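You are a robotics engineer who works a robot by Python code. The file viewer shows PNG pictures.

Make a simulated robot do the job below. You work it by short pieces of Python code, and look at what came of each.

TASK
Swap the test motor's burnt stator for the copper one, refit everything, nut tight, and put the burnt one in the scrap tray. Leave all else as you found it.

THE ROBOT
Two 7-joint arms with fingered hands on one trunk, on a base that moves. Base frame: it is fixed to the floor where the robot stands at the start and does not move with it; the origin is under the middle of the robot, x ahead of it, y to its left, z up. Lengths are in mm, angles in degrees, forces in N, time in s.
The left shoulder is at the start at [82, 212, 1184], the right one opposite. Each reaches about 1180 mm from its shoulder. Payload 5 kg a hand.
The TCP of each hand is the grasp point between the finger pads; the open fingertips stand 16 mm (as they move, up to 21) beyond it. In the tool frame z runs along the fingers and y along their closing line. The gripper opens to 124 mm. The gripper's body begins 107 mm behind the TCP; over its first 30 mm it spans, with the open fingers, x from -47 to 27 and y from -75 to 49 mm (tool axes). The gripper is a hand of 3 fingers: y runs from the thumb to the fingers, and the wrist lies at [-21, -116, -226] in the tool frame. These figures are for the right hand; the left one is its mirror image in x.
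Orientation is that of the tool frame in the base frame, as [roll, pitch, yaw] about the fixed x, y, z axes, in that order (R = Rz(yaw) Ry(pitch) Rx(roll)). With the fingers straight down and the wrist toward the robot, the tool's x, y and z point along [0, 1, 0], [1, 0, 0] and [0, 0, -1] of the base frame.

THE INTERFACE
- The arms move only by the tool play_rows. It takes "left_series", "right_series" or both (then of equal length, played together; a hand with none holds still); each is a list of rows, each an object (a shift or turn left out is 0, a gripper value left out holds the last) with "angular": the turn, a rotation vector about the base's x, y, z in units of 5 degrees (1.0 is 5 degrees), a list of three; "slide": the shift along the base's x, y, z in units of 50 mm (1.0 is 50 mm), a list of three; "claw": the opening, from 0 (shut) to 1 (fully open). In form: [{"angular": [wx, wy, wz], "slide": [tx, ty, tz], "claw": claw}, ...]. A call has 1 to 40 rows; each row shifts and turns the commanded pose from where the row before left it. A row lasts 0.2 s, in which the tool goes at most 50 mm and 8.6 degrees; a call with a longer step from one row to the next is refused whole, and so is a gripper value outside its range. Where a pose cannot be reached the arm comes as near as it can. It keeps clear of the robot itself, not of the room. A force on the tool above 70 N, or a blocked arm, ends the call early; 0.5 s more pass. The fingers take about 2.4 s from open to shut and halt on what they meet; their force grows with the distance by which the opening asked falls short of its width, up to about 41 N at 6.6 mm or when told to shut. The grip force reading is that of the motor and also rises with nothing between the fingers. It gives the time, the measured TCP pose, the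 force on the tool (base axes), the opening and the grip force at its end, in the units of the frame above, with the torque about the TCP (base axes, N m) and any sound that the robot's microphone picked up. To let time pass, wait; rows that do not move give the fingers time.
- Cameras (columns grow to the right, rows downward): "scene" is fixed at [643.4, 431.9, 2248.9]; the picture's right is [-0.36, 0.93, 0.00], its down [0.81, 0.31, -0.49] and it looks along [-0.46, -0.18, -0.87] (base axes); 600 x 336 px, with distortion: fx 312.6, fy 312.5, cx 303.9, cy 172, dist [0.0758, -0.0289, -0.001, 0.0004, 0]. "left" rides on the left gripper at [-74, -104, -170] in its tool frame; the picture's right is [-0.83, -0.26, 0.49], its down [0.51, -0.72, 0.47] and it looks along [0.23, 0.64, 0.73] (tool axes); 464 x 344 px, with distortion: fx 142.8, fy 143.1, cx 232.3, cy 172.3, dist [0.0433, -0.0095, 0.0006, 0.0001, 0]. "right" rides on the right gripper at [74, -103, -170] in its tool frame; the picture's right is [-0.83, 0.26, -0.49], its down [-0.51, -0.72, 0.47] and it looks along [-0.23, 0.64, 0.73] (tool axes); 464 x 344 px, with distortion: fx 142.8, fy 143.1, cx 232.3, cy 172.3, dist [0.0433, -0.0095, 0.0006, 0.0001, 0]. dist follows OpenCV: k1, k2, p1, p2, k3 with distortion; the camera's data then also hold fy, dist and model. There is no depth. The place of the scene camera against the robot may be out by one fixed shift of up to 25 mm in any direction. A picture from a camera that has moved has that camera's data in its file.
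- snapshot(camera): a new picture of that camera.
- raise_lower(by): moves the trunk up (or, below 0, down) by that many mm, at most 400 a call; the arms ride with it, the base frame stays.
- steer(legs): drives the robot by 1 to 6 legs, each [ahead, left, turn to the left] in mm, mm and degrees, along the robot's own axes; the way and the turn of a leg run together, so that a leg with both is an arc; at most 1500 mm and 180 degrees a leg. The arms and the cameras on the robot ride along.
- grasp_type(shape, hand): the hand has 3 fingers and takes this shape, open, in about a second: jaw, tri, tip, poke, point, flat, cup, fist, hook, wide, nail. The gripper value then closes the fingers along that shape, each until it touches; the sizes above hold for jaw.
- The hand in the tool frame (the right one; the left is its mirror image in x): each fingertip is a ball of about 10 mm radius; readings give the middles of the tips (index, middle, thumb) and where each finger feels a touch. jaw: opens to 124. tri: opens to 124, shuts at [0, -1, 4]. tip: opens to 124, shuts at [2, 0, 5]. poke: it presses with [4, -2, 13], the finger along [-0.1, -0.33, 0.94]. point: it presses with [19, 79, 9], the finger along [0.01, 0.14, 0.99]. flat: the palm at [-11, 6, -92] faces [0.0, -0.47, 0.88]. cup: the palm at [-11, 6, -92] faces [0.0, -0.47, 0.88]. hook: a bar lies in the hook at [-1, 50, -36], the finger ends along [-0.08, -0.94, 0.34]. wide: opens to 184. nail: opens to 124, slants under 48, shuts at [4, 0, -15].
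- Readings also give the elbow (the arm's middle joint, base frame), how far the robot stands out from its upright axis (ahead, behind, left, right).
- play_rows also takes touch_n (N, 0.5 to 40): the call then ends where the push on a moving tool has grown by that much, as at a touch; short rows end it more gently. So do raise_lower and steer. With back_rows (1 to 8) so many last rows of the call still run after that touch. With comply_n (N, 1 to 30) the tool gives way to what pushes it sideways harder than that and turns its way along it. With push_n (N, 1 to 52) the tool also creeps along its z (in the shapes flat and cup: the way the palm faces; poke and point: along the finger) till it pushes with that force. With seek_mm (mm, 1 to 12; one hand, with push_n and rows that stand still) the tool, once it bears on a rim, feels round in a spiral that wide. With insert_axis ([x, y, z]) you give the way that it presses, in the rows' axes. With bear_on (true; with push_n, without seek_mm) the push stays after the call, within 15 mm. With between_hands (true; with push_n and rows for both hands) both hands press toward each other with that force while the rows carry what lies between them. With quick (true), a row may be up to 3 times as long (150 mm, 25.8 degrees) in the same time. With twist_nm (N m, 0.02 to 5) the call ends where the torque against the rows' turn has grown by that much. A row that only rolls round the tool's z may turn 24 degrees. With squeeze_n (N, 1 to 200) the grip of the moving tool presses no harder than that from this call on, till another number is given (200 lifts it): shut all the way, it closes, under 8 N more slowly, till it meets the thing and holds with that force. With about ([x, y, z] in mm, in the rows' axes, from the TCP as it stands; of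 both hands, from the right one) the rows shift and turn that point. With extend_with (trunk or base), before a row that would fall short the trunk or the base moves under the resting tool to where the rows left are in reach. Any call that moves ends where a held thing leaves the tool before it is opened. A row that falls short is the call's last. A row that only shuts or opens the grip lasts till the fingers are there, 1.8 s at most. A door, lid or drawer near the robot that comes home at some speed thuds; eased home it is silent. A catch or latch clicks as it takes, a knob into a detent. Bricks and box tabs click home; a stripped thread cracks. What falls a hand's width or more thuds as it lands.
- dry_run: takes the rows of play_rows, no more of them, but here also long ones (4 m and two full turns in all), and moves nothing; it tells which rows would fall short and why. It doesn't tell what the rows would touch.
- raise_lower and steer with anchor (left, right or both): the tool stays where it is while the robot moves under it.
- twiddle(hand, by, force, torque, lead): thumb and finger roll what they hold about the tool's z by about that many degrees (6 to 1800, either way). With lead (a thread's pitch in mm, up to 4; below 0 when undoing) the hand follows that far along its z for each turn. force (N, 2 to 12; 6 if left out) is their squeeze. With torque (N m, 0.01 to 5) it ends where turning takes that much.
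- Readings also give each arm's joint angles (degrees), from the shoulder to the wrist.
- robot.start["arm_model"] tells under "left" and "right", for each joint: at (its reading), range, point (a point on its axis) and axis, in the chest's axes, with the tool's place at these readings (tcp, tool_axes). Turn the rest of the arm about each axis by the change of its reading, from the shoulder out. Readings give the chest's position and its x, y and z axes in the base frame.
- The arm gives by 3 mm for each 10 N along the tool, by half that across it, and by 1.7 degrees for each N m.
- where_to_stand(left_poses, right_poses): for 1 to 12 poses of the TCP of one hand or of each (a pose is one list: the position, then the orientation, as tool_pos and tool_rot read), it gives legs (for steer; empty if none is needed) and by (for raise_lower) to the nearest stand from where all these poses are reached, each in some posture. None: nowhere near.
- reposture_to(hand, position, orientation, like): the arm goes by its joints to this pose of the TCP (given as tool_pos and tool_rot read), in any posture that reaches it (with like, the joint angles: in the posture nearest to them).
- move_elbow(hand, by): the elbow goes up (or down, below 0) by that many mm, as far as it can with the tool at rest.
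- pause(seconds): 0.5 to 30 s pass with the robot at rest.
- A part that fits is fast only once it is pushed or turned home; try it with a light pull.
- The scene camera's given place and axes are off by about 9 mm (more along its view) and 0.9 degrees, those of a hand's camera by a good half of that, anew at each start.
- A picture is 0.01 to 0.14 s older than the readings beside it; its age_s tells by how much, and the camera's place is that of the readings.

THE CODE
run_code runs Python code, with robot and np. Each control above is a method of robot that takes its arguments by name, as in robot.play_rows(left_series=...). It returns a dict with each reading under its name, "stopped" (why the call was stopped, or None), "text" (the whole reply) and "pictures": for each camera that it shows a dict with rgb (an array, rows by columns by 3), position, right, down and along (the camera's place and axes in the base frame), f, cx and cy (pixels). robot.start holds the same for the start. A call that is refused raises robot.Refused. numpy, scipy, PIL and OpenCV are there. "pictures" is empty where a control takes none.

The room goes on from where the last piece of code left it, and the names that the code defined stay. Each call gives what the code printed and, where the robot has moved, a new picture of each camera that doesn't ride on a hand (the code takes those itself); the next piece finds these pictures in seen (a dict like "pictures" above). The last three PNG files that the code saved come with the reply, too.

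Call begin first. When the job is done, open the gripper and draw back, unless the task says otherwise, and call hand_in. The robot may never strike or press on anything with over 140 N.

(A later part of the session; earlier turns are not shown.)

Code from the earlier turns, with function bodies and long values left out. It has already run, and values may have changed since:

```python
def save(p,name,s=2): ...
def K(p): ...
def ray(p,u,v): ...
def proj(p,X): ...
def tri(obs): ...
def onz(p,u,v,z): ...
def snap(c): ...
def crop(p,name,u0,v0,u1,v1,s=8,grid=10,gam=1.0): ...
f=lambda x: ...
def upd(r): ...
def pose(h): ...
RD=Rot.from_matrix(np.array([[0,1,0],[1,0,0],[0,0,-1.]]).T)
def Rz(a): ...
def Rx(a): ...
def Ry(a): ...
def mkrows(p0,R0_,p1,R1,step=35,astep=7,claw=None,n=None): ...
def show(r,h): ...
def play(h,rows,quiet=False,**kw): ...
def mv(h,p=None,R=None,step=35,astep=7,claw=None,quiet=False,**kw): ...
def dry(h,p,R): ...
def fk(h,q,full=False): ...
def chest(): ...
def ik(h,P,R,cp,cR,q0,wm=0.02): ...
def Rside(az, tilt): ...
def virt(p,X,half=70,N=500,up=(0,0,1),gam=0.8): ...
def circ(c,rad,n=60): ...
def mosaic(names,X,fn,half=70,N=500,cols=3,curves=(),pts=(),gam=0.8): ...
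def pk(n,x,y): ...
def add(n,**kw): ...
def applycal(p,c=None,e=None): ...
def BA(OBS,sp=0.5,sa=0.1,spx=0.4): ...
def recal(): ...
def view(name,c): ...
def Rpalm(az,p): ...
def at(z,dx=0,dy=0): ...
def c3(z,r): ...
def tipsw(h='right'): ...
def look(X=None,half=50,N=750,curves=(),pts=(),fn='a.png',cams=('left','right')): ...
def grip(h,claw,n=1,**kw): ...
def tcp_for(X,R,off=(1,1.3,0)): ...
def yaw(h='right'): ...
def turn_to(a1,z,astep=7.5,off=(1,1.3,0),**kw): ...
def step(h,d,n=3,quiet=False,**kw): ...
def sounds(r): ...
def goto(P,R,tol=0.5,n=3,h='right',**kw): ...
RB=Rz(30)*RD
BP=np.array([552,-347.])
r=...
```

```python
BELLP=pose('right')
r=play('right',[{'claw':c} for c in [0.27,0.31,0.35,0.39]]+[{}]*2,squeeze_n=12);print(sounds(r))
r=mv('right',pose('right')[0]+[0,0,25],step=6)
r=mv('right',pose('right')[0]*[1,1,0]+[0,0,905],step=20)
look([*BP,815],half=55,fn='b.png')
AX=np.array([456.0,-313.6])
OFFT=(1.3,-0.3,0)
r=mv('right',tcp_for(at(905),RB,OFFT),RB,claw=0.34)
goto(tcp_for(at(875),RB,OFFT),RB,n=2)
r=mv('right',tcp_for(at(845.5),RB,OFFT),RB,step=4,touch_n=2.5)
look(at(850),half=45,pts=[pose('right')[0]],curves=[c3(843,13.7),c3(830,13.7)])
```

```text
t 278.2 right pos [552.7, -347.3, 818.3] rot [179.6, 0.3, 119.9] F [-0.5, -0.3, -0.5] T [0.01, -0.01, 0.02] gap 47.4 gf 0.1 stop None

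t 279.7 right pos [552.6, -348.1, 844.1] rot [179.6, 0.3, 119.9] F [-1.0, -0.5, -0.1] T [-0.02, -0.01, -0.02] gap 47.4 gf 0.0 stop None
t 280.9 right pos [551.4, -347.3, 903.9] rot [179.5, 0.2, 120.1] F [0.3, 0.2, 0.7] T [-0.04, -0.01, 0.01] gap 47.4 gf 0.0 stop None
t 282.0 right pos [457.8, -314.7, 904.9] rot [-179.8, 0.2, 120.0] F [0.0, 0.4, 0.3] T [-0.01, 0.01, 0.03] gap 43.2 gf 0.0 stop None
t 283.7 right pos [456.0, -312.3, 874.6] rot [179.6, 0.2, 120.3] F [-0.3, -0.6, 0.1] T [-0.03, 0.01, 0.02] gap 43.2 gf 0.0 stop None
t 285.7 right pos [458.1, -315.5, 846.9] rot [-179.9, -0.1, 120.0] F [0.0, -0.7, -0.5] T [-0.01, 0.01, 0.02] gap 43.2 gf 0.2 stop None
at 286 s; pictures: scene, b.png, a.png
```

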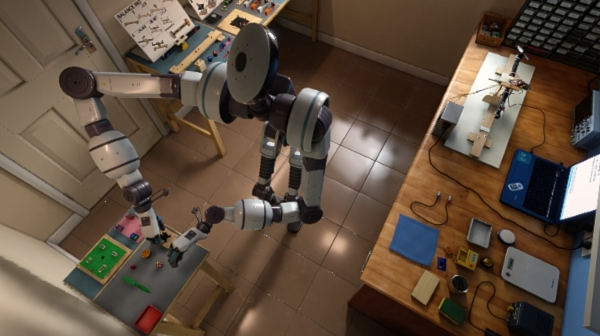

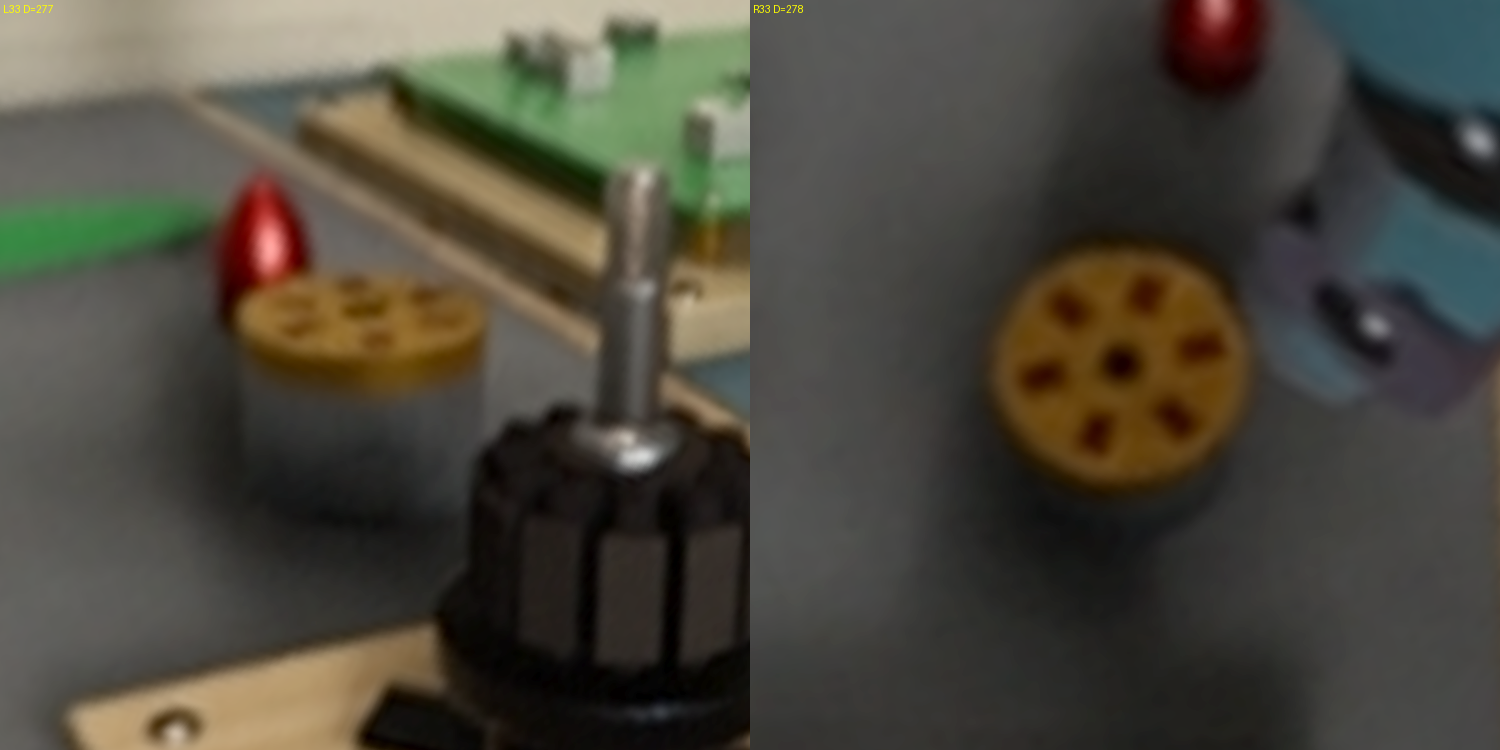

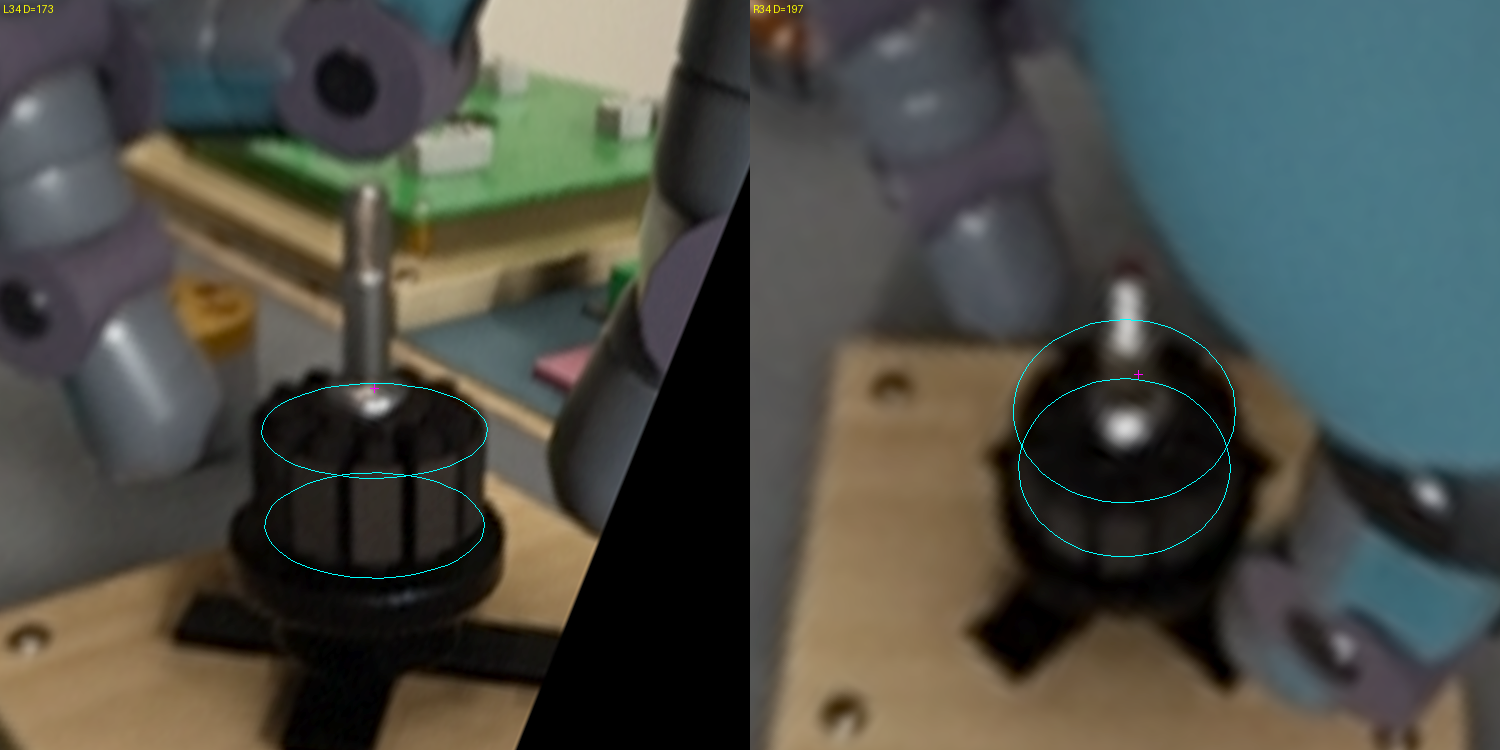

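```python
r=step('right',[-1,0.5,-1.3],1)
r=grip('right',0,3,squeeze_n=15)
print(r['right_fingertips'],r.get('right_touch'),r['right_mean force'])
STA0=pose('right')
for i in range(5):
    Fm=np.array(r.get('right_mean force',[0,0,0]))
    r=step('right',[0.15*Fm[0],0.15*Fm[1],2.0],3)
    if r['stopped'] or np.linalg.norm(r['right_mean force'])>10:break
look(at(850),half=45)
```

```text
right [455.2, -315.5, 844.3] [-179.9, -0.1, 120.0] Fm None T [-0.02, 0.0, 0.01] gap 43.2 gf 0.1 touch None  
t 288.3 right pos [455.4, -315.3, 844.0] rot [-179.9, -0.1, 120.0] F [2.7, 0.7, -0.1] T [0.04, -0.03, 0.01] gap 23.6 gf 15.6 stop None
[[2.0, 21.0, 5.7], [-11.5, -3.7, -67.8], [0.3, -20.8, 3.3]] [[0.8, 13.9, 5.0], None, [0.9, -13.3, 3.2]] [0.56, 0.26, -0.1]
right [456.3, -314.2, 845.9] [-179.9, -0.1, 120.0] Fm [1.59, 0.73, -0.05] T [-0.01, -0.04, 0.02] gap 24.8 gf 15.1 touch [[0.2, 14.5, 4.7], None, [1.0, -13.6, 3.2]]  
right [456.9, -314.1, 846.4] [-179.9, -0.1, 120.0] Fm [0.53, 0.37, -0.35] T [-0.02, 0.0, 0.01] gap 25.2 gf 14.9 touch [[1.6, 14.5, 6.0], None, [0.7, -12.2, 3.3]]  
right [457.4, -314.4, 850.3] [-179.9, -0.1, 120.0] Fm [0.49, 0.4, 0.04] T [0.0, -0.02, -0.01] gap 25.2 gf 15.0 touch [[0.8, 13.6, 5.2], None, [0.6, -13.9, 3.3]]  
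right [455.6, -314.8, 851.3] [-179.9, -0.1, 120.0] Fm [0.54, -0.26, -0.01] T [0.01, 0.02, 0.04] gap 25.2 gf 15.0 touch [[1.4, 14.5, 4.7], None, [0.2, -14.5, 3.5]]  
right [457.5, -314.5, 853.5] [-179.9, -0.1, 120.0] Fm [0.47, -0.07, -0.42] T [-0.04, -0.02, 0.0] gap 25.2 gf 15.0 touch [[1.2, 13.7, 5.1], None, [0.5, -14.0, 3.8]]
at 293 s; pictures: scene, a.png
```

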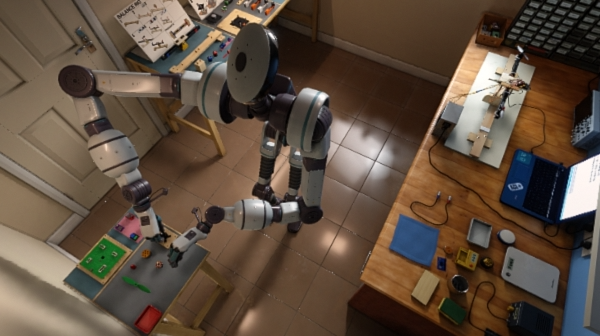

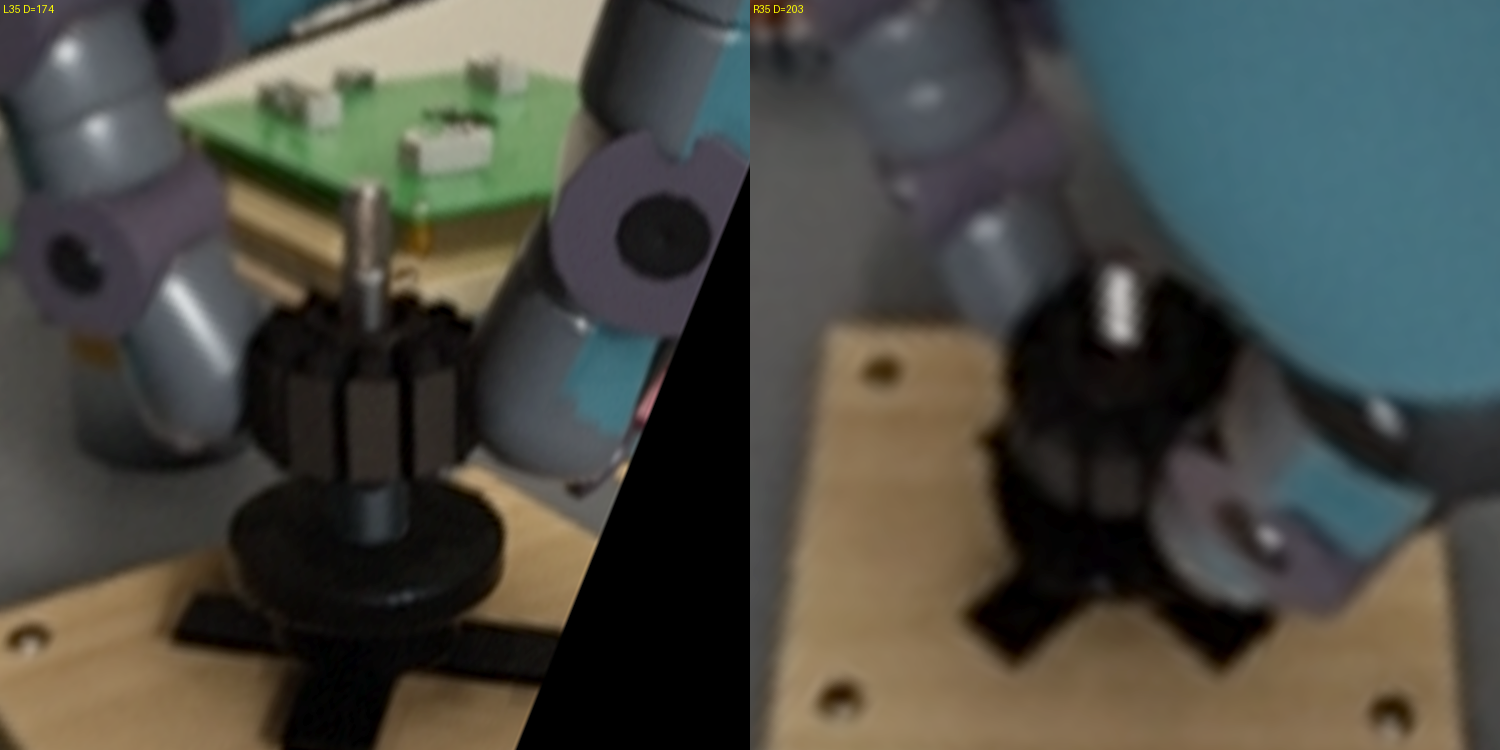

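```python
r=mv('right',pose('right')[0]+[0,0,48],step=4,touch_n=4)
look(at(865),half=55,fn='b.png',pts=[pose('right')[0]])
LOBS=pose('left')
XP=np.array([625,-205.])
if not r['stopped']:
    r=mv('left',LOBS[0]+[-90,130,10],step=25)
    print(dry('right',[*XP,900],Rz(40)*RD))
```

```text
t 295.6 right pos [456.7, -315.3, 903.0] rot [-179.9, -0.1, 120.0] F [-0.9, 0.8, -0.7] T [0.0, -0.01, -0.01] gap 25.2 gf 14.7 stop None
t 297.6 left pos [455.8, -46.3, 890.2] rot [132.2, 0.2, 77.8] F [0.9, 0.0, 0.2] T [0.03, -0.02, 0.0] gap 0.2 gf 40.9 stop None
every row is in reach
right fingertips at the last pose, as now bent (base frame): [[639.0, -191.0, 896.0], [630.0, -216.0, 972.0], [607.0, -218.0, 898.0]]
at 298 s; pictures: scene, b.png
```

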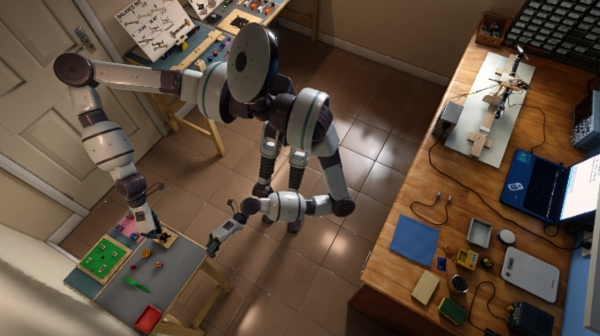

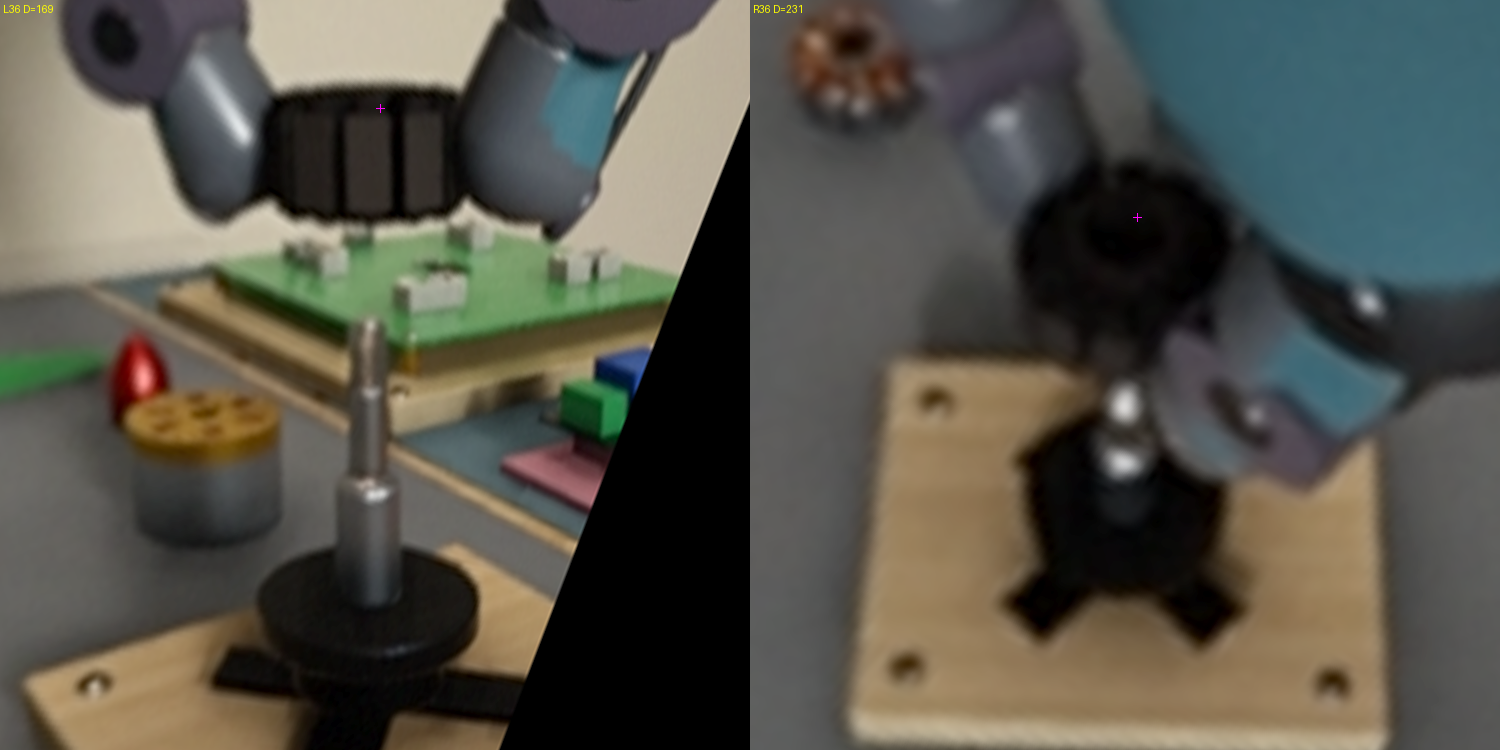

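```python
XP=np.array([628,-200.])
r=mv('right',[*XP,900],RB,step=20)
r=mv('right',[*XP,830],RB,step=15,touch_n=4)
r=mv('right',[*XP,808],RB,step=2,touch_n=2)
r=step('right',[0,0,0])
BURNTP=pose('right');print(r['right_joint angles'])
if r['right_tool_pos'][2]<819:
    r=play('right',[{'claw':c} for c in [0.23,0.27,0.31,0.35]]+[{}]*2);print(sounds(r))
    r=mv('right',pose('right')[0]+[0,0,24],step=6)
    r=mv('right',pose('right')[0]+[0,0,20],step=20)
    look([*XP,812],half=45,fn='b.png')
    r=mv('right',tcp_for([571,-267,860],RB,OFFT),RB,step=20)
    look([571,-267,812],half=45,curves=[circ([571,-267,815],13.9),circ([571,-267,817],4.7),circ([571,-267,802],13.9)])
```

```text
t 300.6 right pos [626.7, -200.6, 899.8] rot [-179.9, -0.1, 120.0] F [0.0, -0.4, -0.8] T [-0.02, 0.01, -0.01] gap 25.1 gf 15.2 stop None
t 303.9 right pos [630.1, -200.6, 829.8] rot [179.7, 0.1, 120.0] F [0.5, 0.3, 0.1] T [0.01, 0.02, -0.03] gap 25.1 gf 15.5 stop None
t 306.1 right pos [627.7, -199.1, 816.8] rot [-179.8, -0.1, 120.0] F [0.2, 0.4, 0.2] T [0.03, -0.03, -0.02] gap 25.0 gf 14.3 stop stopped in row 9 (right hand): the force on the tool changed by as much as was asked; the commanded pose now lies on the row's line, as far along as the tool got
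right [627.8, -199.0, 816.8] [-179.8, -0.1, 120.0] Fm [-0.22, -0.01, 0.65] T [0.01, -0.02, -0.02] gap 25.0 gf 14.6 touch [[2.7, 13.6, 5.4], None, [1.2, -14.0, 3.3]]  
[-56.2, 139.4, 41.3, 96.2, -126.6, 17.4, -123.0]
t 309.5 right pos [627.8, -198.9, 816.8] rot [-179.8, -0.1, 120.0] F [-0.6, 0.3, -0.6] T [0.01, 0.01, -0.01] gap 44.8 gf 0.2 stop None

t 310.7 right pos [627.2, -198.2, 840.7] rot [-179.8, -0.1, 120.0] F [-1.1, 0.7, 0.0] T [0.0, -0.05, 0.0] gap 42.7 gf 0.0 stop None
t 311.4 right pos [627.5, -197.6, 860.5] rot [-179.8, 0.0, 120.0] F [-0.9, 0.8, -0.9] T [-0.01, -0.01, -0.03] gap 42.7 gf 0.0 stop None
t 312.8 right pos [570.7, -270.4, 858.8] rot [180.0, 0.1, 120.0] F [-0.9, -1.3, -0.5] T [-0.01, 0.0, 0.0] gap 42.7 gf 0.0 stop None
at 313 s; pictures: scene, b.png, a.png
```

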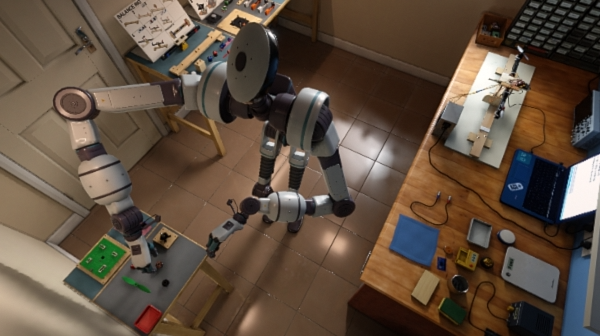

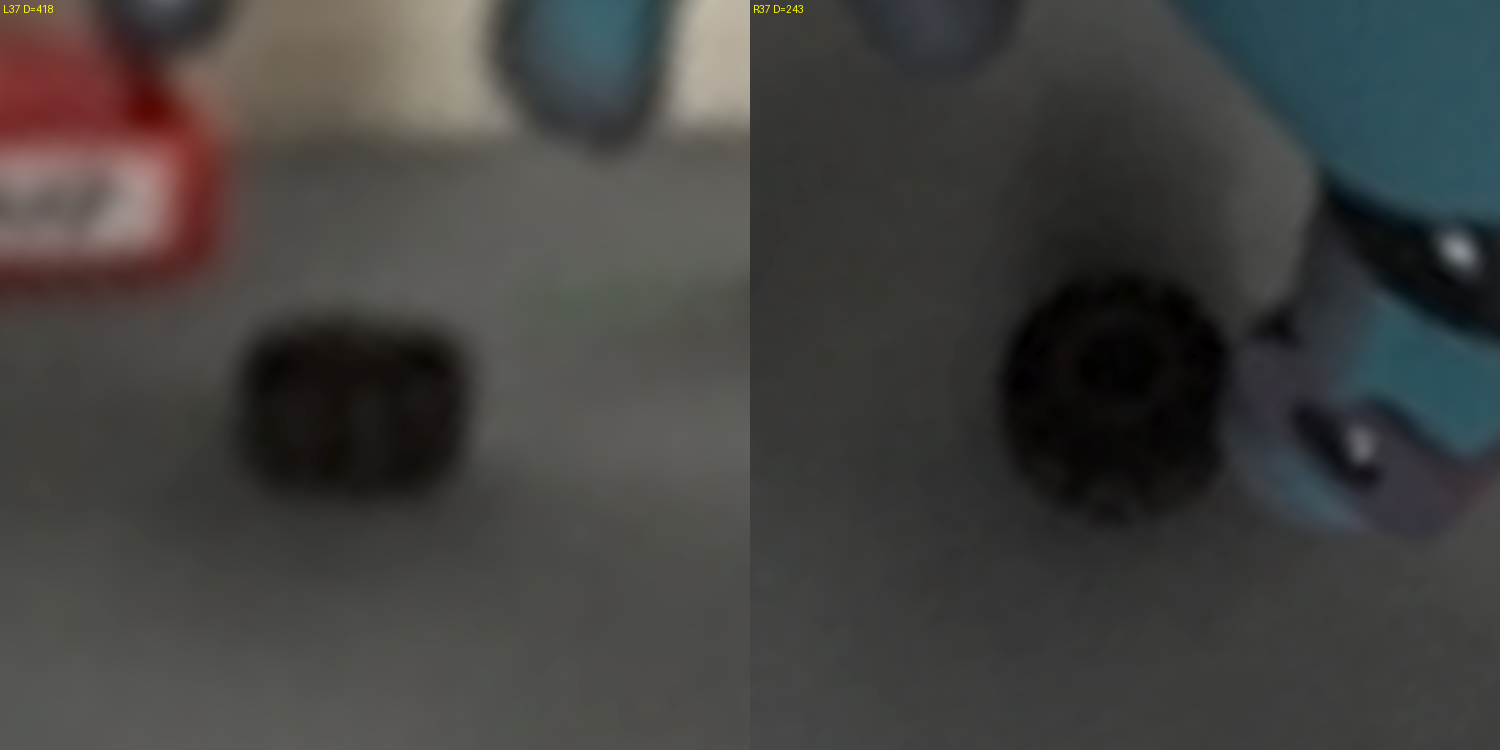

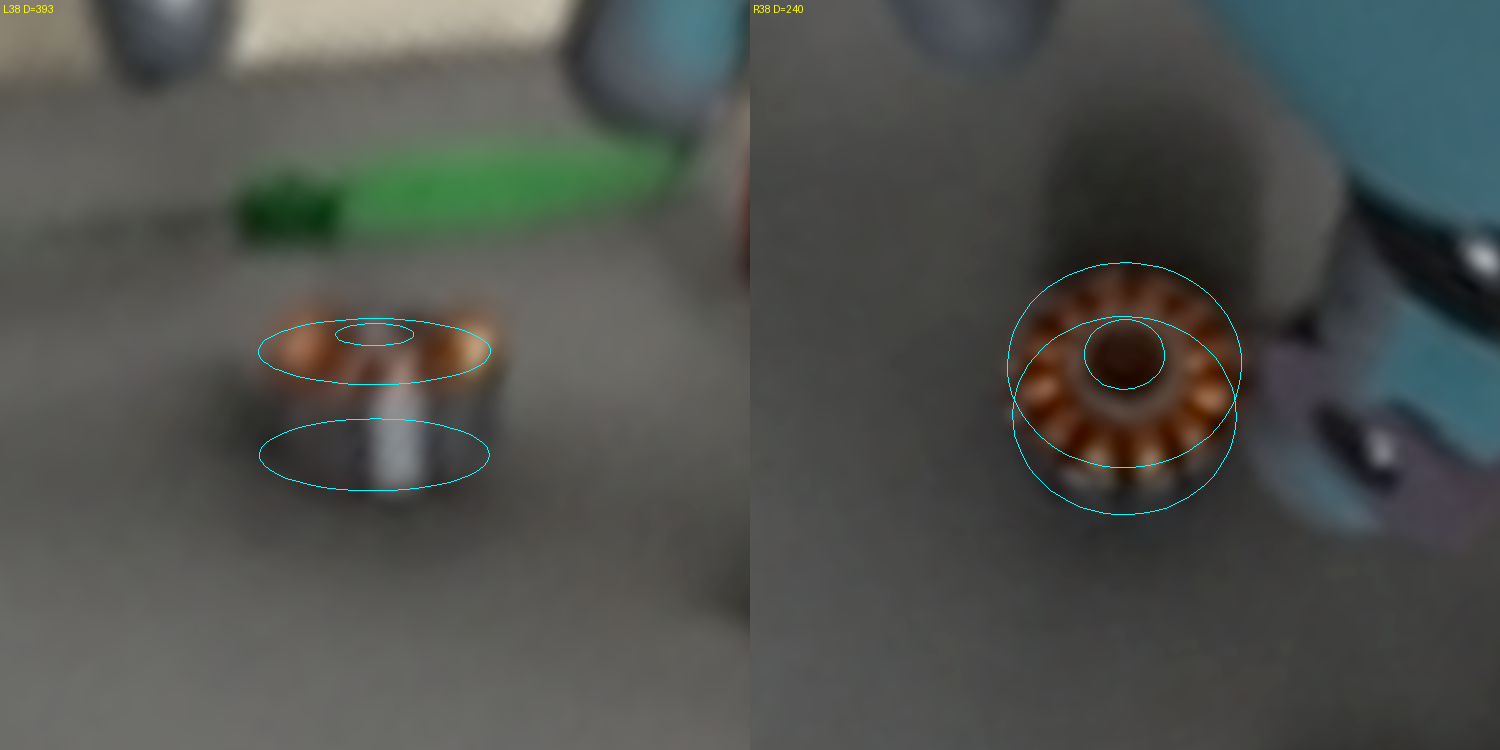

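```python
CP=np.array([570.6,-267.3])
goto(tcp_for([*CP,838],RB,OFFT),RB,n=2)
r=mv('right',tcp_for([*CP,818],RB,OFFT),RB,step=3,touch_n=2)
P,R=pose('right')
look([*CP,812],half=40,pts=[P+R.apply([1.3,-0.3,0]),P+R.apply([1.3,-0.3,4.5])])
```

```text
t 314.7 right pos [571.0, -269.4, 836.8] rot [-179.9, 0.1, 120.0] F [0.3, -0.2, 0.7] T [-0.03, 0.03, 0.02] gap 42.7 gf 0.1 stop None
t 316.8 right pos [571.8, -266.8, 818.3] rot [179.6, -0.3, 120.0] F [0.2, -0.2, 0.3] T [0.05, 0.0, 0.02] gap 42.7 gf 0.0 stop None
at 317 s; pictures: scene, a.png
```

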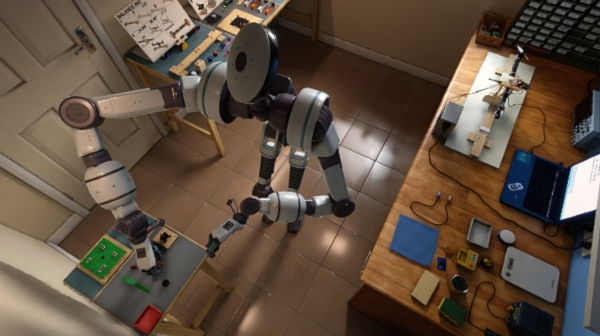

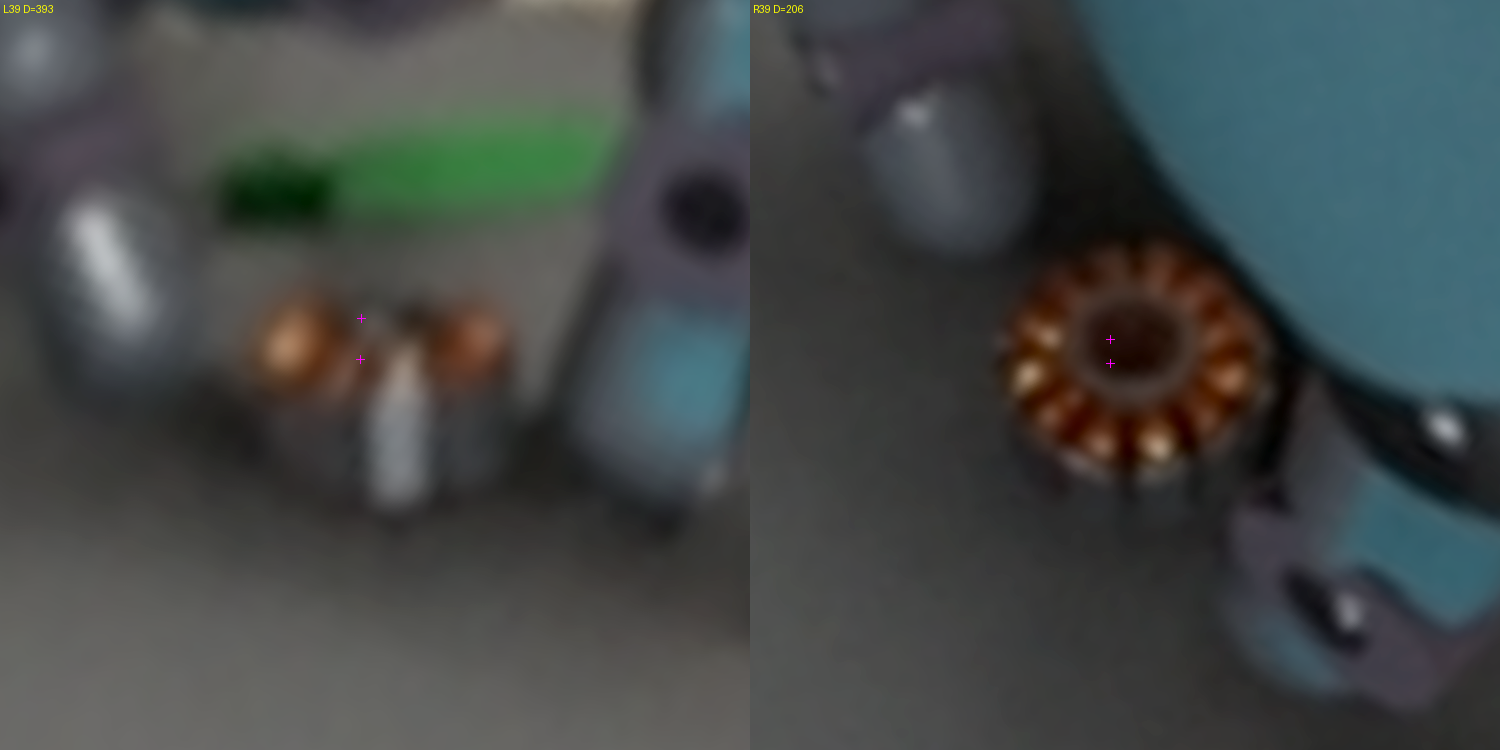

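```python
r=step('right',[-0.4,-2,-1.0],3)
P,R=pose('right');view('Rg','right')
r=grip('right',0,3,squeeze_n=12)
print(r['right_fingertips'],r.get('right_touch'),r['right_mean force'])
view('Rh','right')
r=mv('right',pose('right')[0]+[0,0,15],step=4);print(r.get('right_touch'))
view('Ri','right')
mosaic(['Rg','Rh','Ri'],[*CP,815],'a.png',half=35,N=600,pts=[P+R.apply([1.3,-0.3,0])])
```

```text
right [570.6, -268.8, 818.0] [179.6, -0.3, 120.0] Fm [-0.14, 0.15, -0.18] T [0.01, 0.03, 0.04] gap 42.7 gf 0.1 touch None  
t 319.7 right pos [570.6, -268.9, 817.8] rot [179.6, -0.3, 120.0] F [-0.4, -0.2, -0.3] T [0.01, 0.0, -0.03] gap 25.2 gf 12.1 stop None
[[3.5, 18.3, 5.6], [-13.4, -4.0, -68.4], [-1.3, -24.6, 2.8]] [[2.8, 12.0, 4.8], None, [-1.4, -16.5, 3.0]] [0.03, -0.03, 0.19]
t 320.9 right pos [572.6, -269.2, 832.3] rot [179.6, -0.3, 120.0] F [0.5, 0.0, -0.4] T [0.02, 0.0, 0.0] gap 25.2 gf 12.0 stop None
[[3.2, 12.3, 4.9], None, [-1.4, -16.0, 3.2]]
at 321 s; pictures: scene, a.png
```

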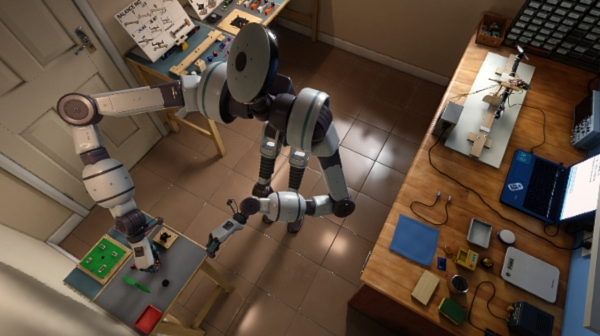

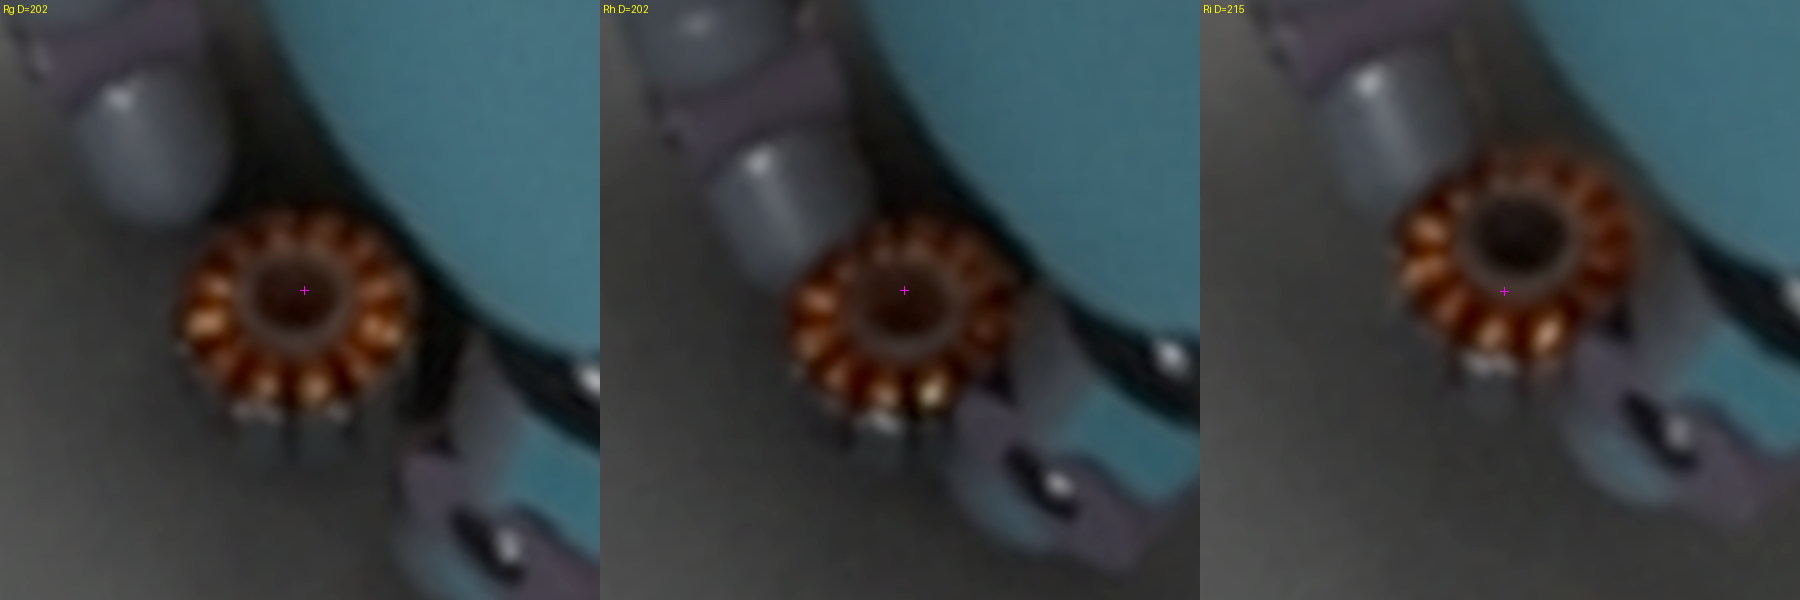

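```python
OFFS=(0.9,-2.0,0)
r=mv('right',pose('right')[0]*[1,1,0]+[0,0,905],step=20)
r=mv('right',tcp_for(at(905),RB,OFFS),RB,step=20)
r=mv('left',LOBS[0]+[-15,-8,0],Rpalm(-17,42),step=25)
goto(tcp_for(at(898),RB,OFFS),RB,n=2)
look(at(875),half=35,pts=[at(873.5),at(898),at(880)],curves=[c3(883,13.9),c3(896,13.9)])
```

```text
t 322.2 right pos [570.7, -270.2, 905.3] rot [179.7, -0.2, 119.9] F [0.0, -0.6, 0.6] T [0.02, -0.02, 0.02] gap 25.2 gf 11.7 stop None
t 324.0 right pos [457.3, -311.8, 906.4] rot [179.8, -0.3, 119.8] F [-0.4, 0.1, -0.4] T [0.01, -0.04, -0.03] gap 25.2 gf 12.5 stop None
t 325.9 left pos [532.8, -183.5, 879.9] rot [132.0, 0.2, 72.8] F [0.2, -0.8, -0.4] T [-0.02, -0.02, -0.03] gap 0.2 gf 40.8 stop None
t 327.1 right pos [458.2, -313.5, 896.7] rot [179.9, -0.4, 119.9] F [0.6, -0.1, 0.4] T [0.0, 0.0, 0.0] gap 24.0 gf 11.9 stop None
at 327 s; pictures: scene, a.png
```

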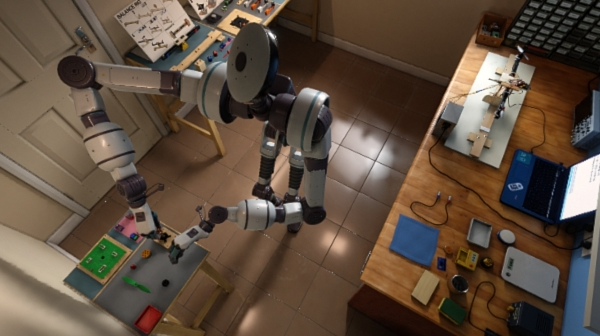

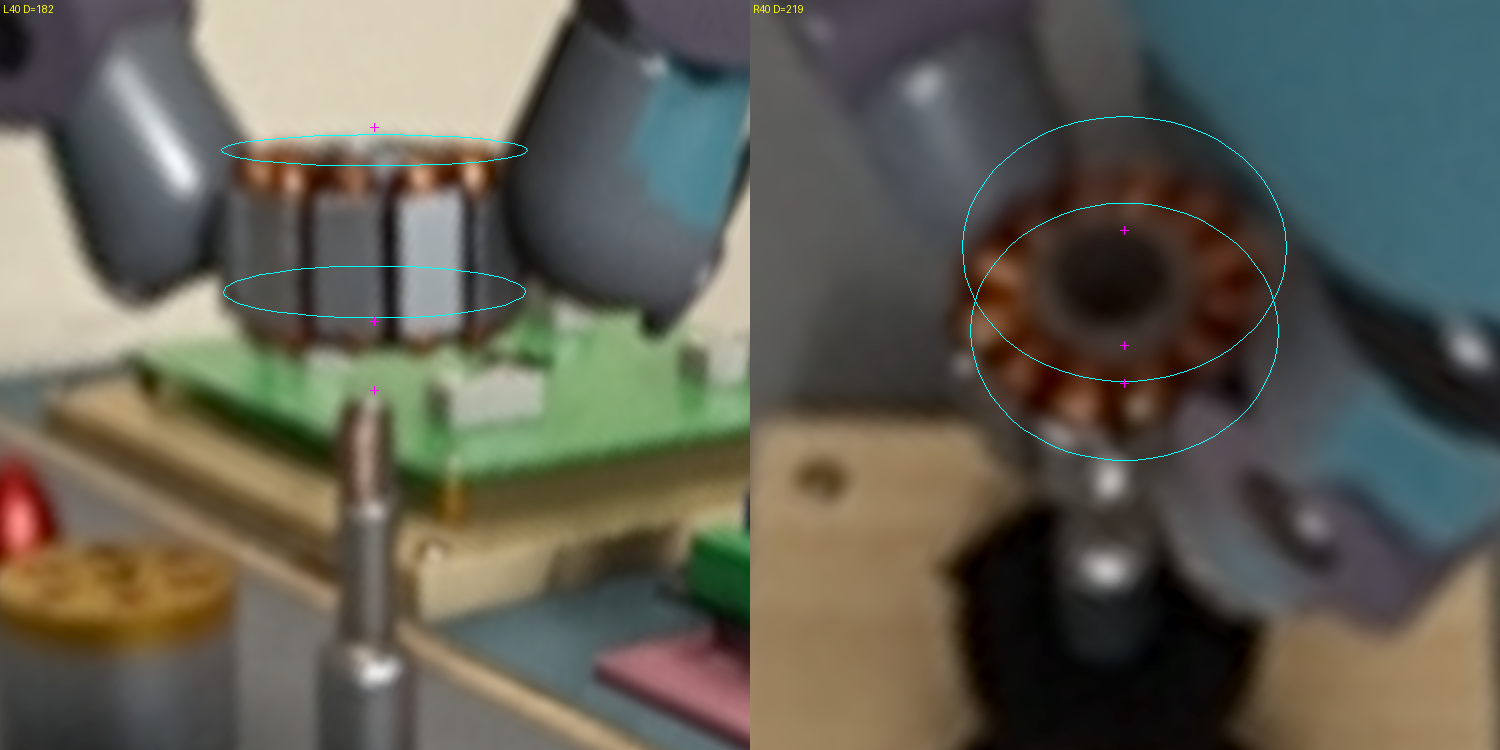

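```python
r=mv('right',pose('right')[0]+[0,0,-26],step=3,touch_n=2.5)
look(at(860),half=35,fn='b.png')
```

```text
t 329.3 right pos [457.8, -313.7, 870.8] rot [179.9, -0.3, 120.0] F [0.5, 1.1, -0.5] T [0.02, 0.01, 0.04] gap 23.3 gf 12.0 stop None
at 329 s; pictures: scene, b.png
```

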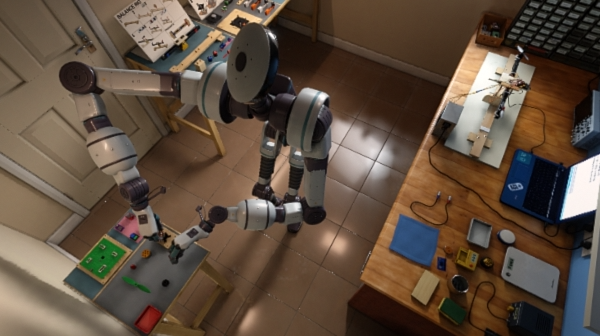

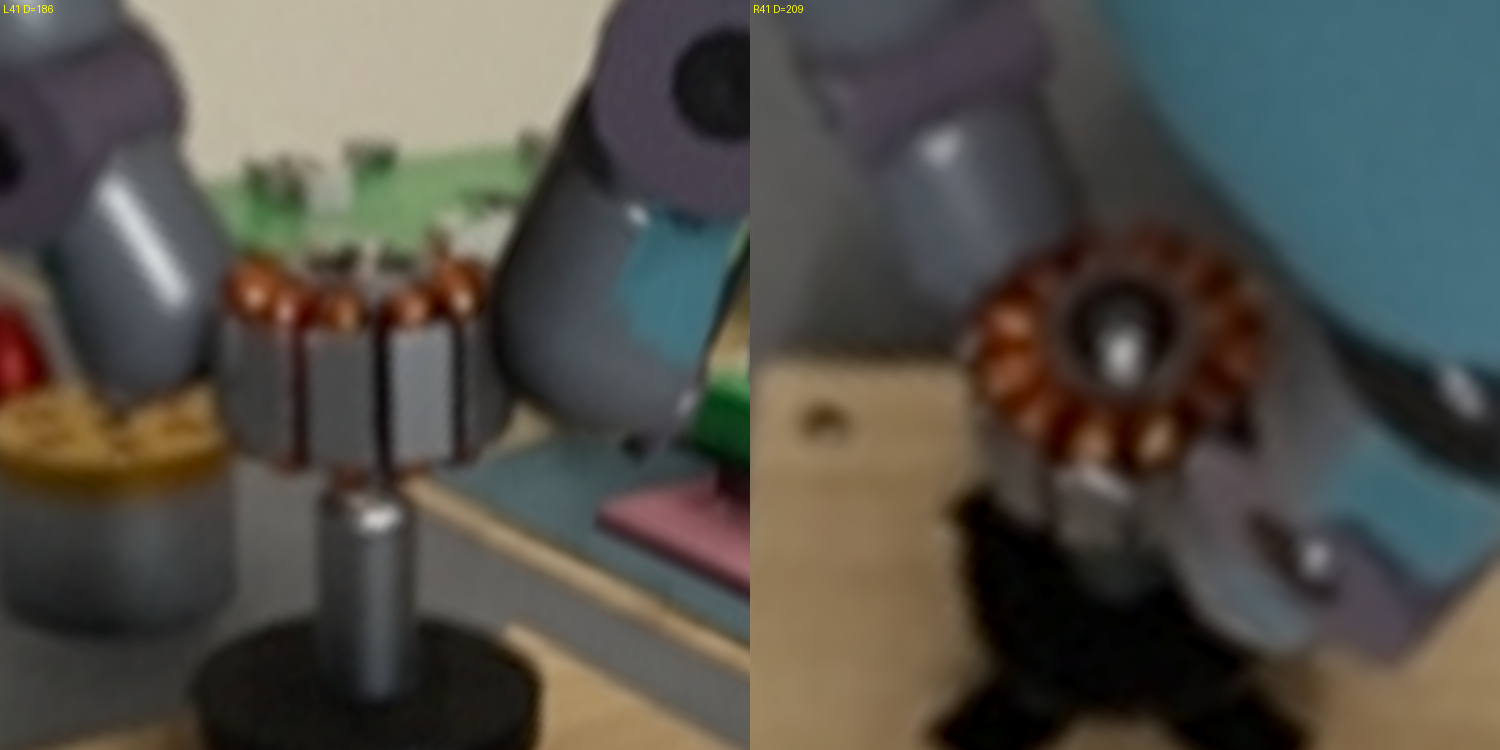

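```python
r=mv('right',pose('right')[0]+[-0.3,-0.2,-28],step=2,touch_n=2.5);print(sounds(r))
r=step('right',[0,0,0])
look(at(850),half=35,fn='b.png')
```

```text
t 332.8 right pos [457.1, -314.1, 848.5] rot [179.9, -0.3, 120.0] F [0.3, -0.2, 0.0] T [0.05, 0.02, 0.04] gap 23.1 gf 11.7 stop stopped in row 15 (right hand): the force on the tool changed by as much as was asked; the commanded pose now lies on the row's line, as far along as the tool got

right [457.2, -314.1, 848.5] [179.9, -0.3, 120.0] Fm [-0.13, -0.12, 1.11] T [0.02, -0.02, 0.02] gap 23.1 gf 11.9 touch [[3.2, 12.9, 5.5], None, [0.6, -15.1, 2.4]]
at 334 s; pictures: scene, b.png
```

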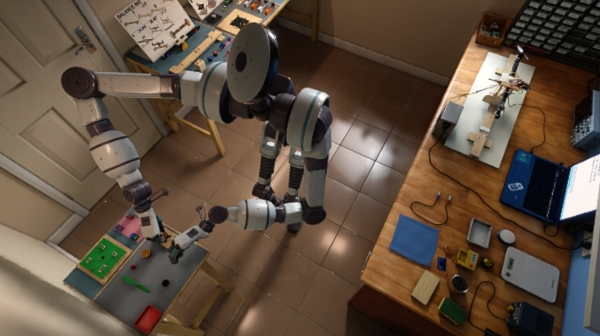

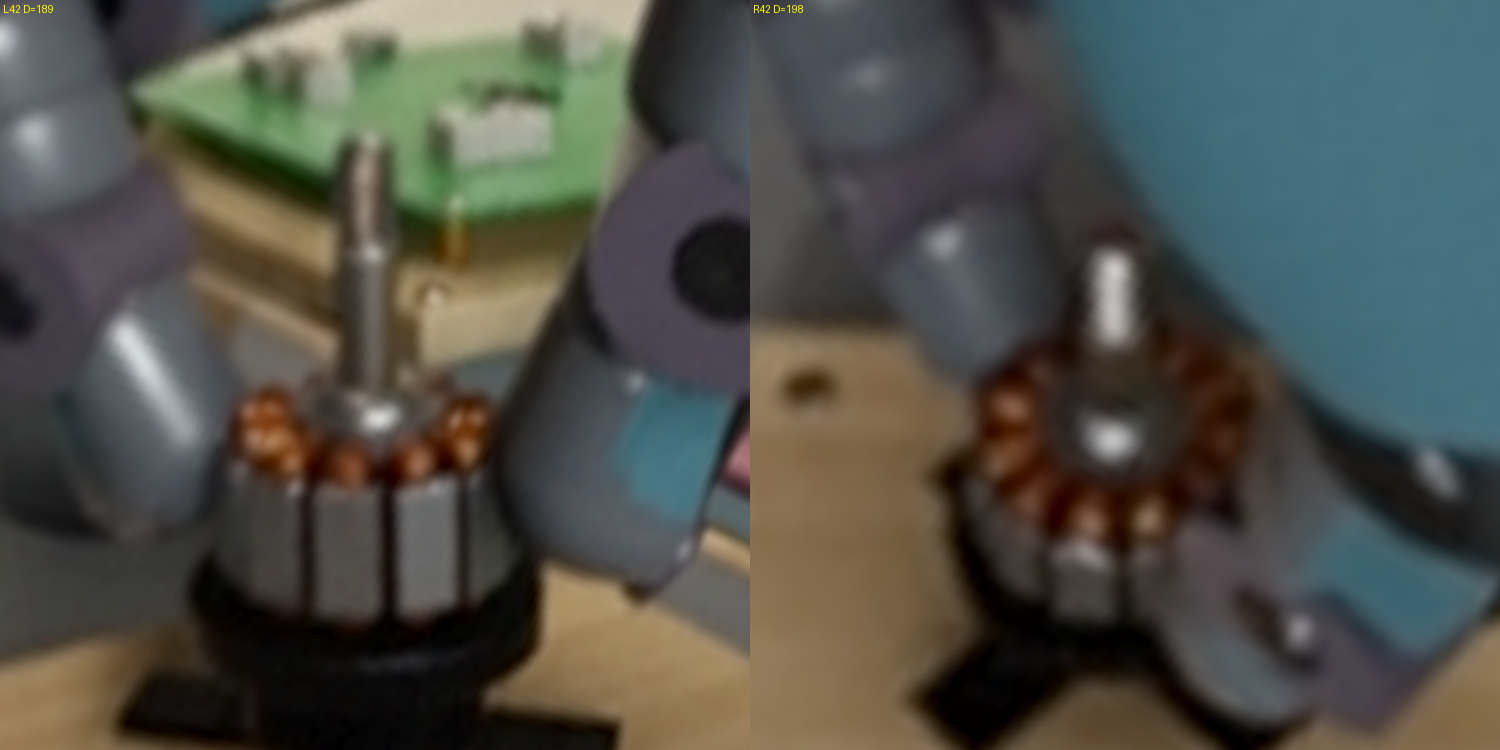

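```python
for i in range(3):
    r=step('right',[0,0,-0.8])
    if r['right_mean force'][2]>5:break
r=step('right',[0,0,1.0],1)
r=play('right',[{'claw':c} for c in [0.23,0.27,0.31,0.35]]+[{}]*2);print(sounds(r))
r=mv('right',pose('right')[0]+[0,0,60],step=8,touch_n=4)
ns=look(at(850),half=35,fn='b.png')
mosaic(['L33',ns[0]],at(845),'b.png',half=35,N=750,curves=[c3(844,13.9),c3(831.3,13.9)])
```

```text
right [457.1, -314.0, 848.2] [179.9, -0.3, 120.0] Fm [0.03, -0.72, 1.88] T [0.02, 0.01, -0.01] gap 23.1 gf 12.2 touch [[2.9, 12.6, 4.8], None, [-0.6, -15.5, 3.1]]  
right [457.4, -313.9, 847.1] [179.8, -0.2, 120.0] Fm [-0.15, -0.72, 4.54] T [0.02, -0.02, 0.0] gap 23.1 gf 12.4 touch [[2.3, 13.9, 5.4], None, [0.4, -16.1, 3.6]]  
right [457.4, -313.8, 847.0] [179.8, -0.2, 120.0] Fm [-0.3, -1.0, 4.45] T [0.0, -0.03, -0.02] gap 23.1 gf 12.1 touch [[3.5, 13.3, 3.9], None, [-0.2, -14.8, 3.1]]  
right [457.4, -313.9, 847.2] [179.9, -0.3, 120.0] Fm None T [0.0, -0.04, 0.02] gap 23.1 gf 12.1 touch [[2.9, 12.7, 5.4], None, [-0.2, -14.9, 2.5]]  
t 339.3 right pos [456.4, -314.1, 845.6] rot [179.9, -0.3, 120.0] F [0.1, -0.2, 0.4] T [-0.05, 0.02, 0.01] gap 42.6 gf 0.1 stop None

t 342.1 right pos [456.1, -313.1, 905.4] rot [179.9, -0.3, 120.0] F [-0.1, -0.1, 0.5] T [-0.02, 0.01, -0.01] gap 42.6 gf 0.1 stop None
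at 342 s; pictures: scene, b.png
```

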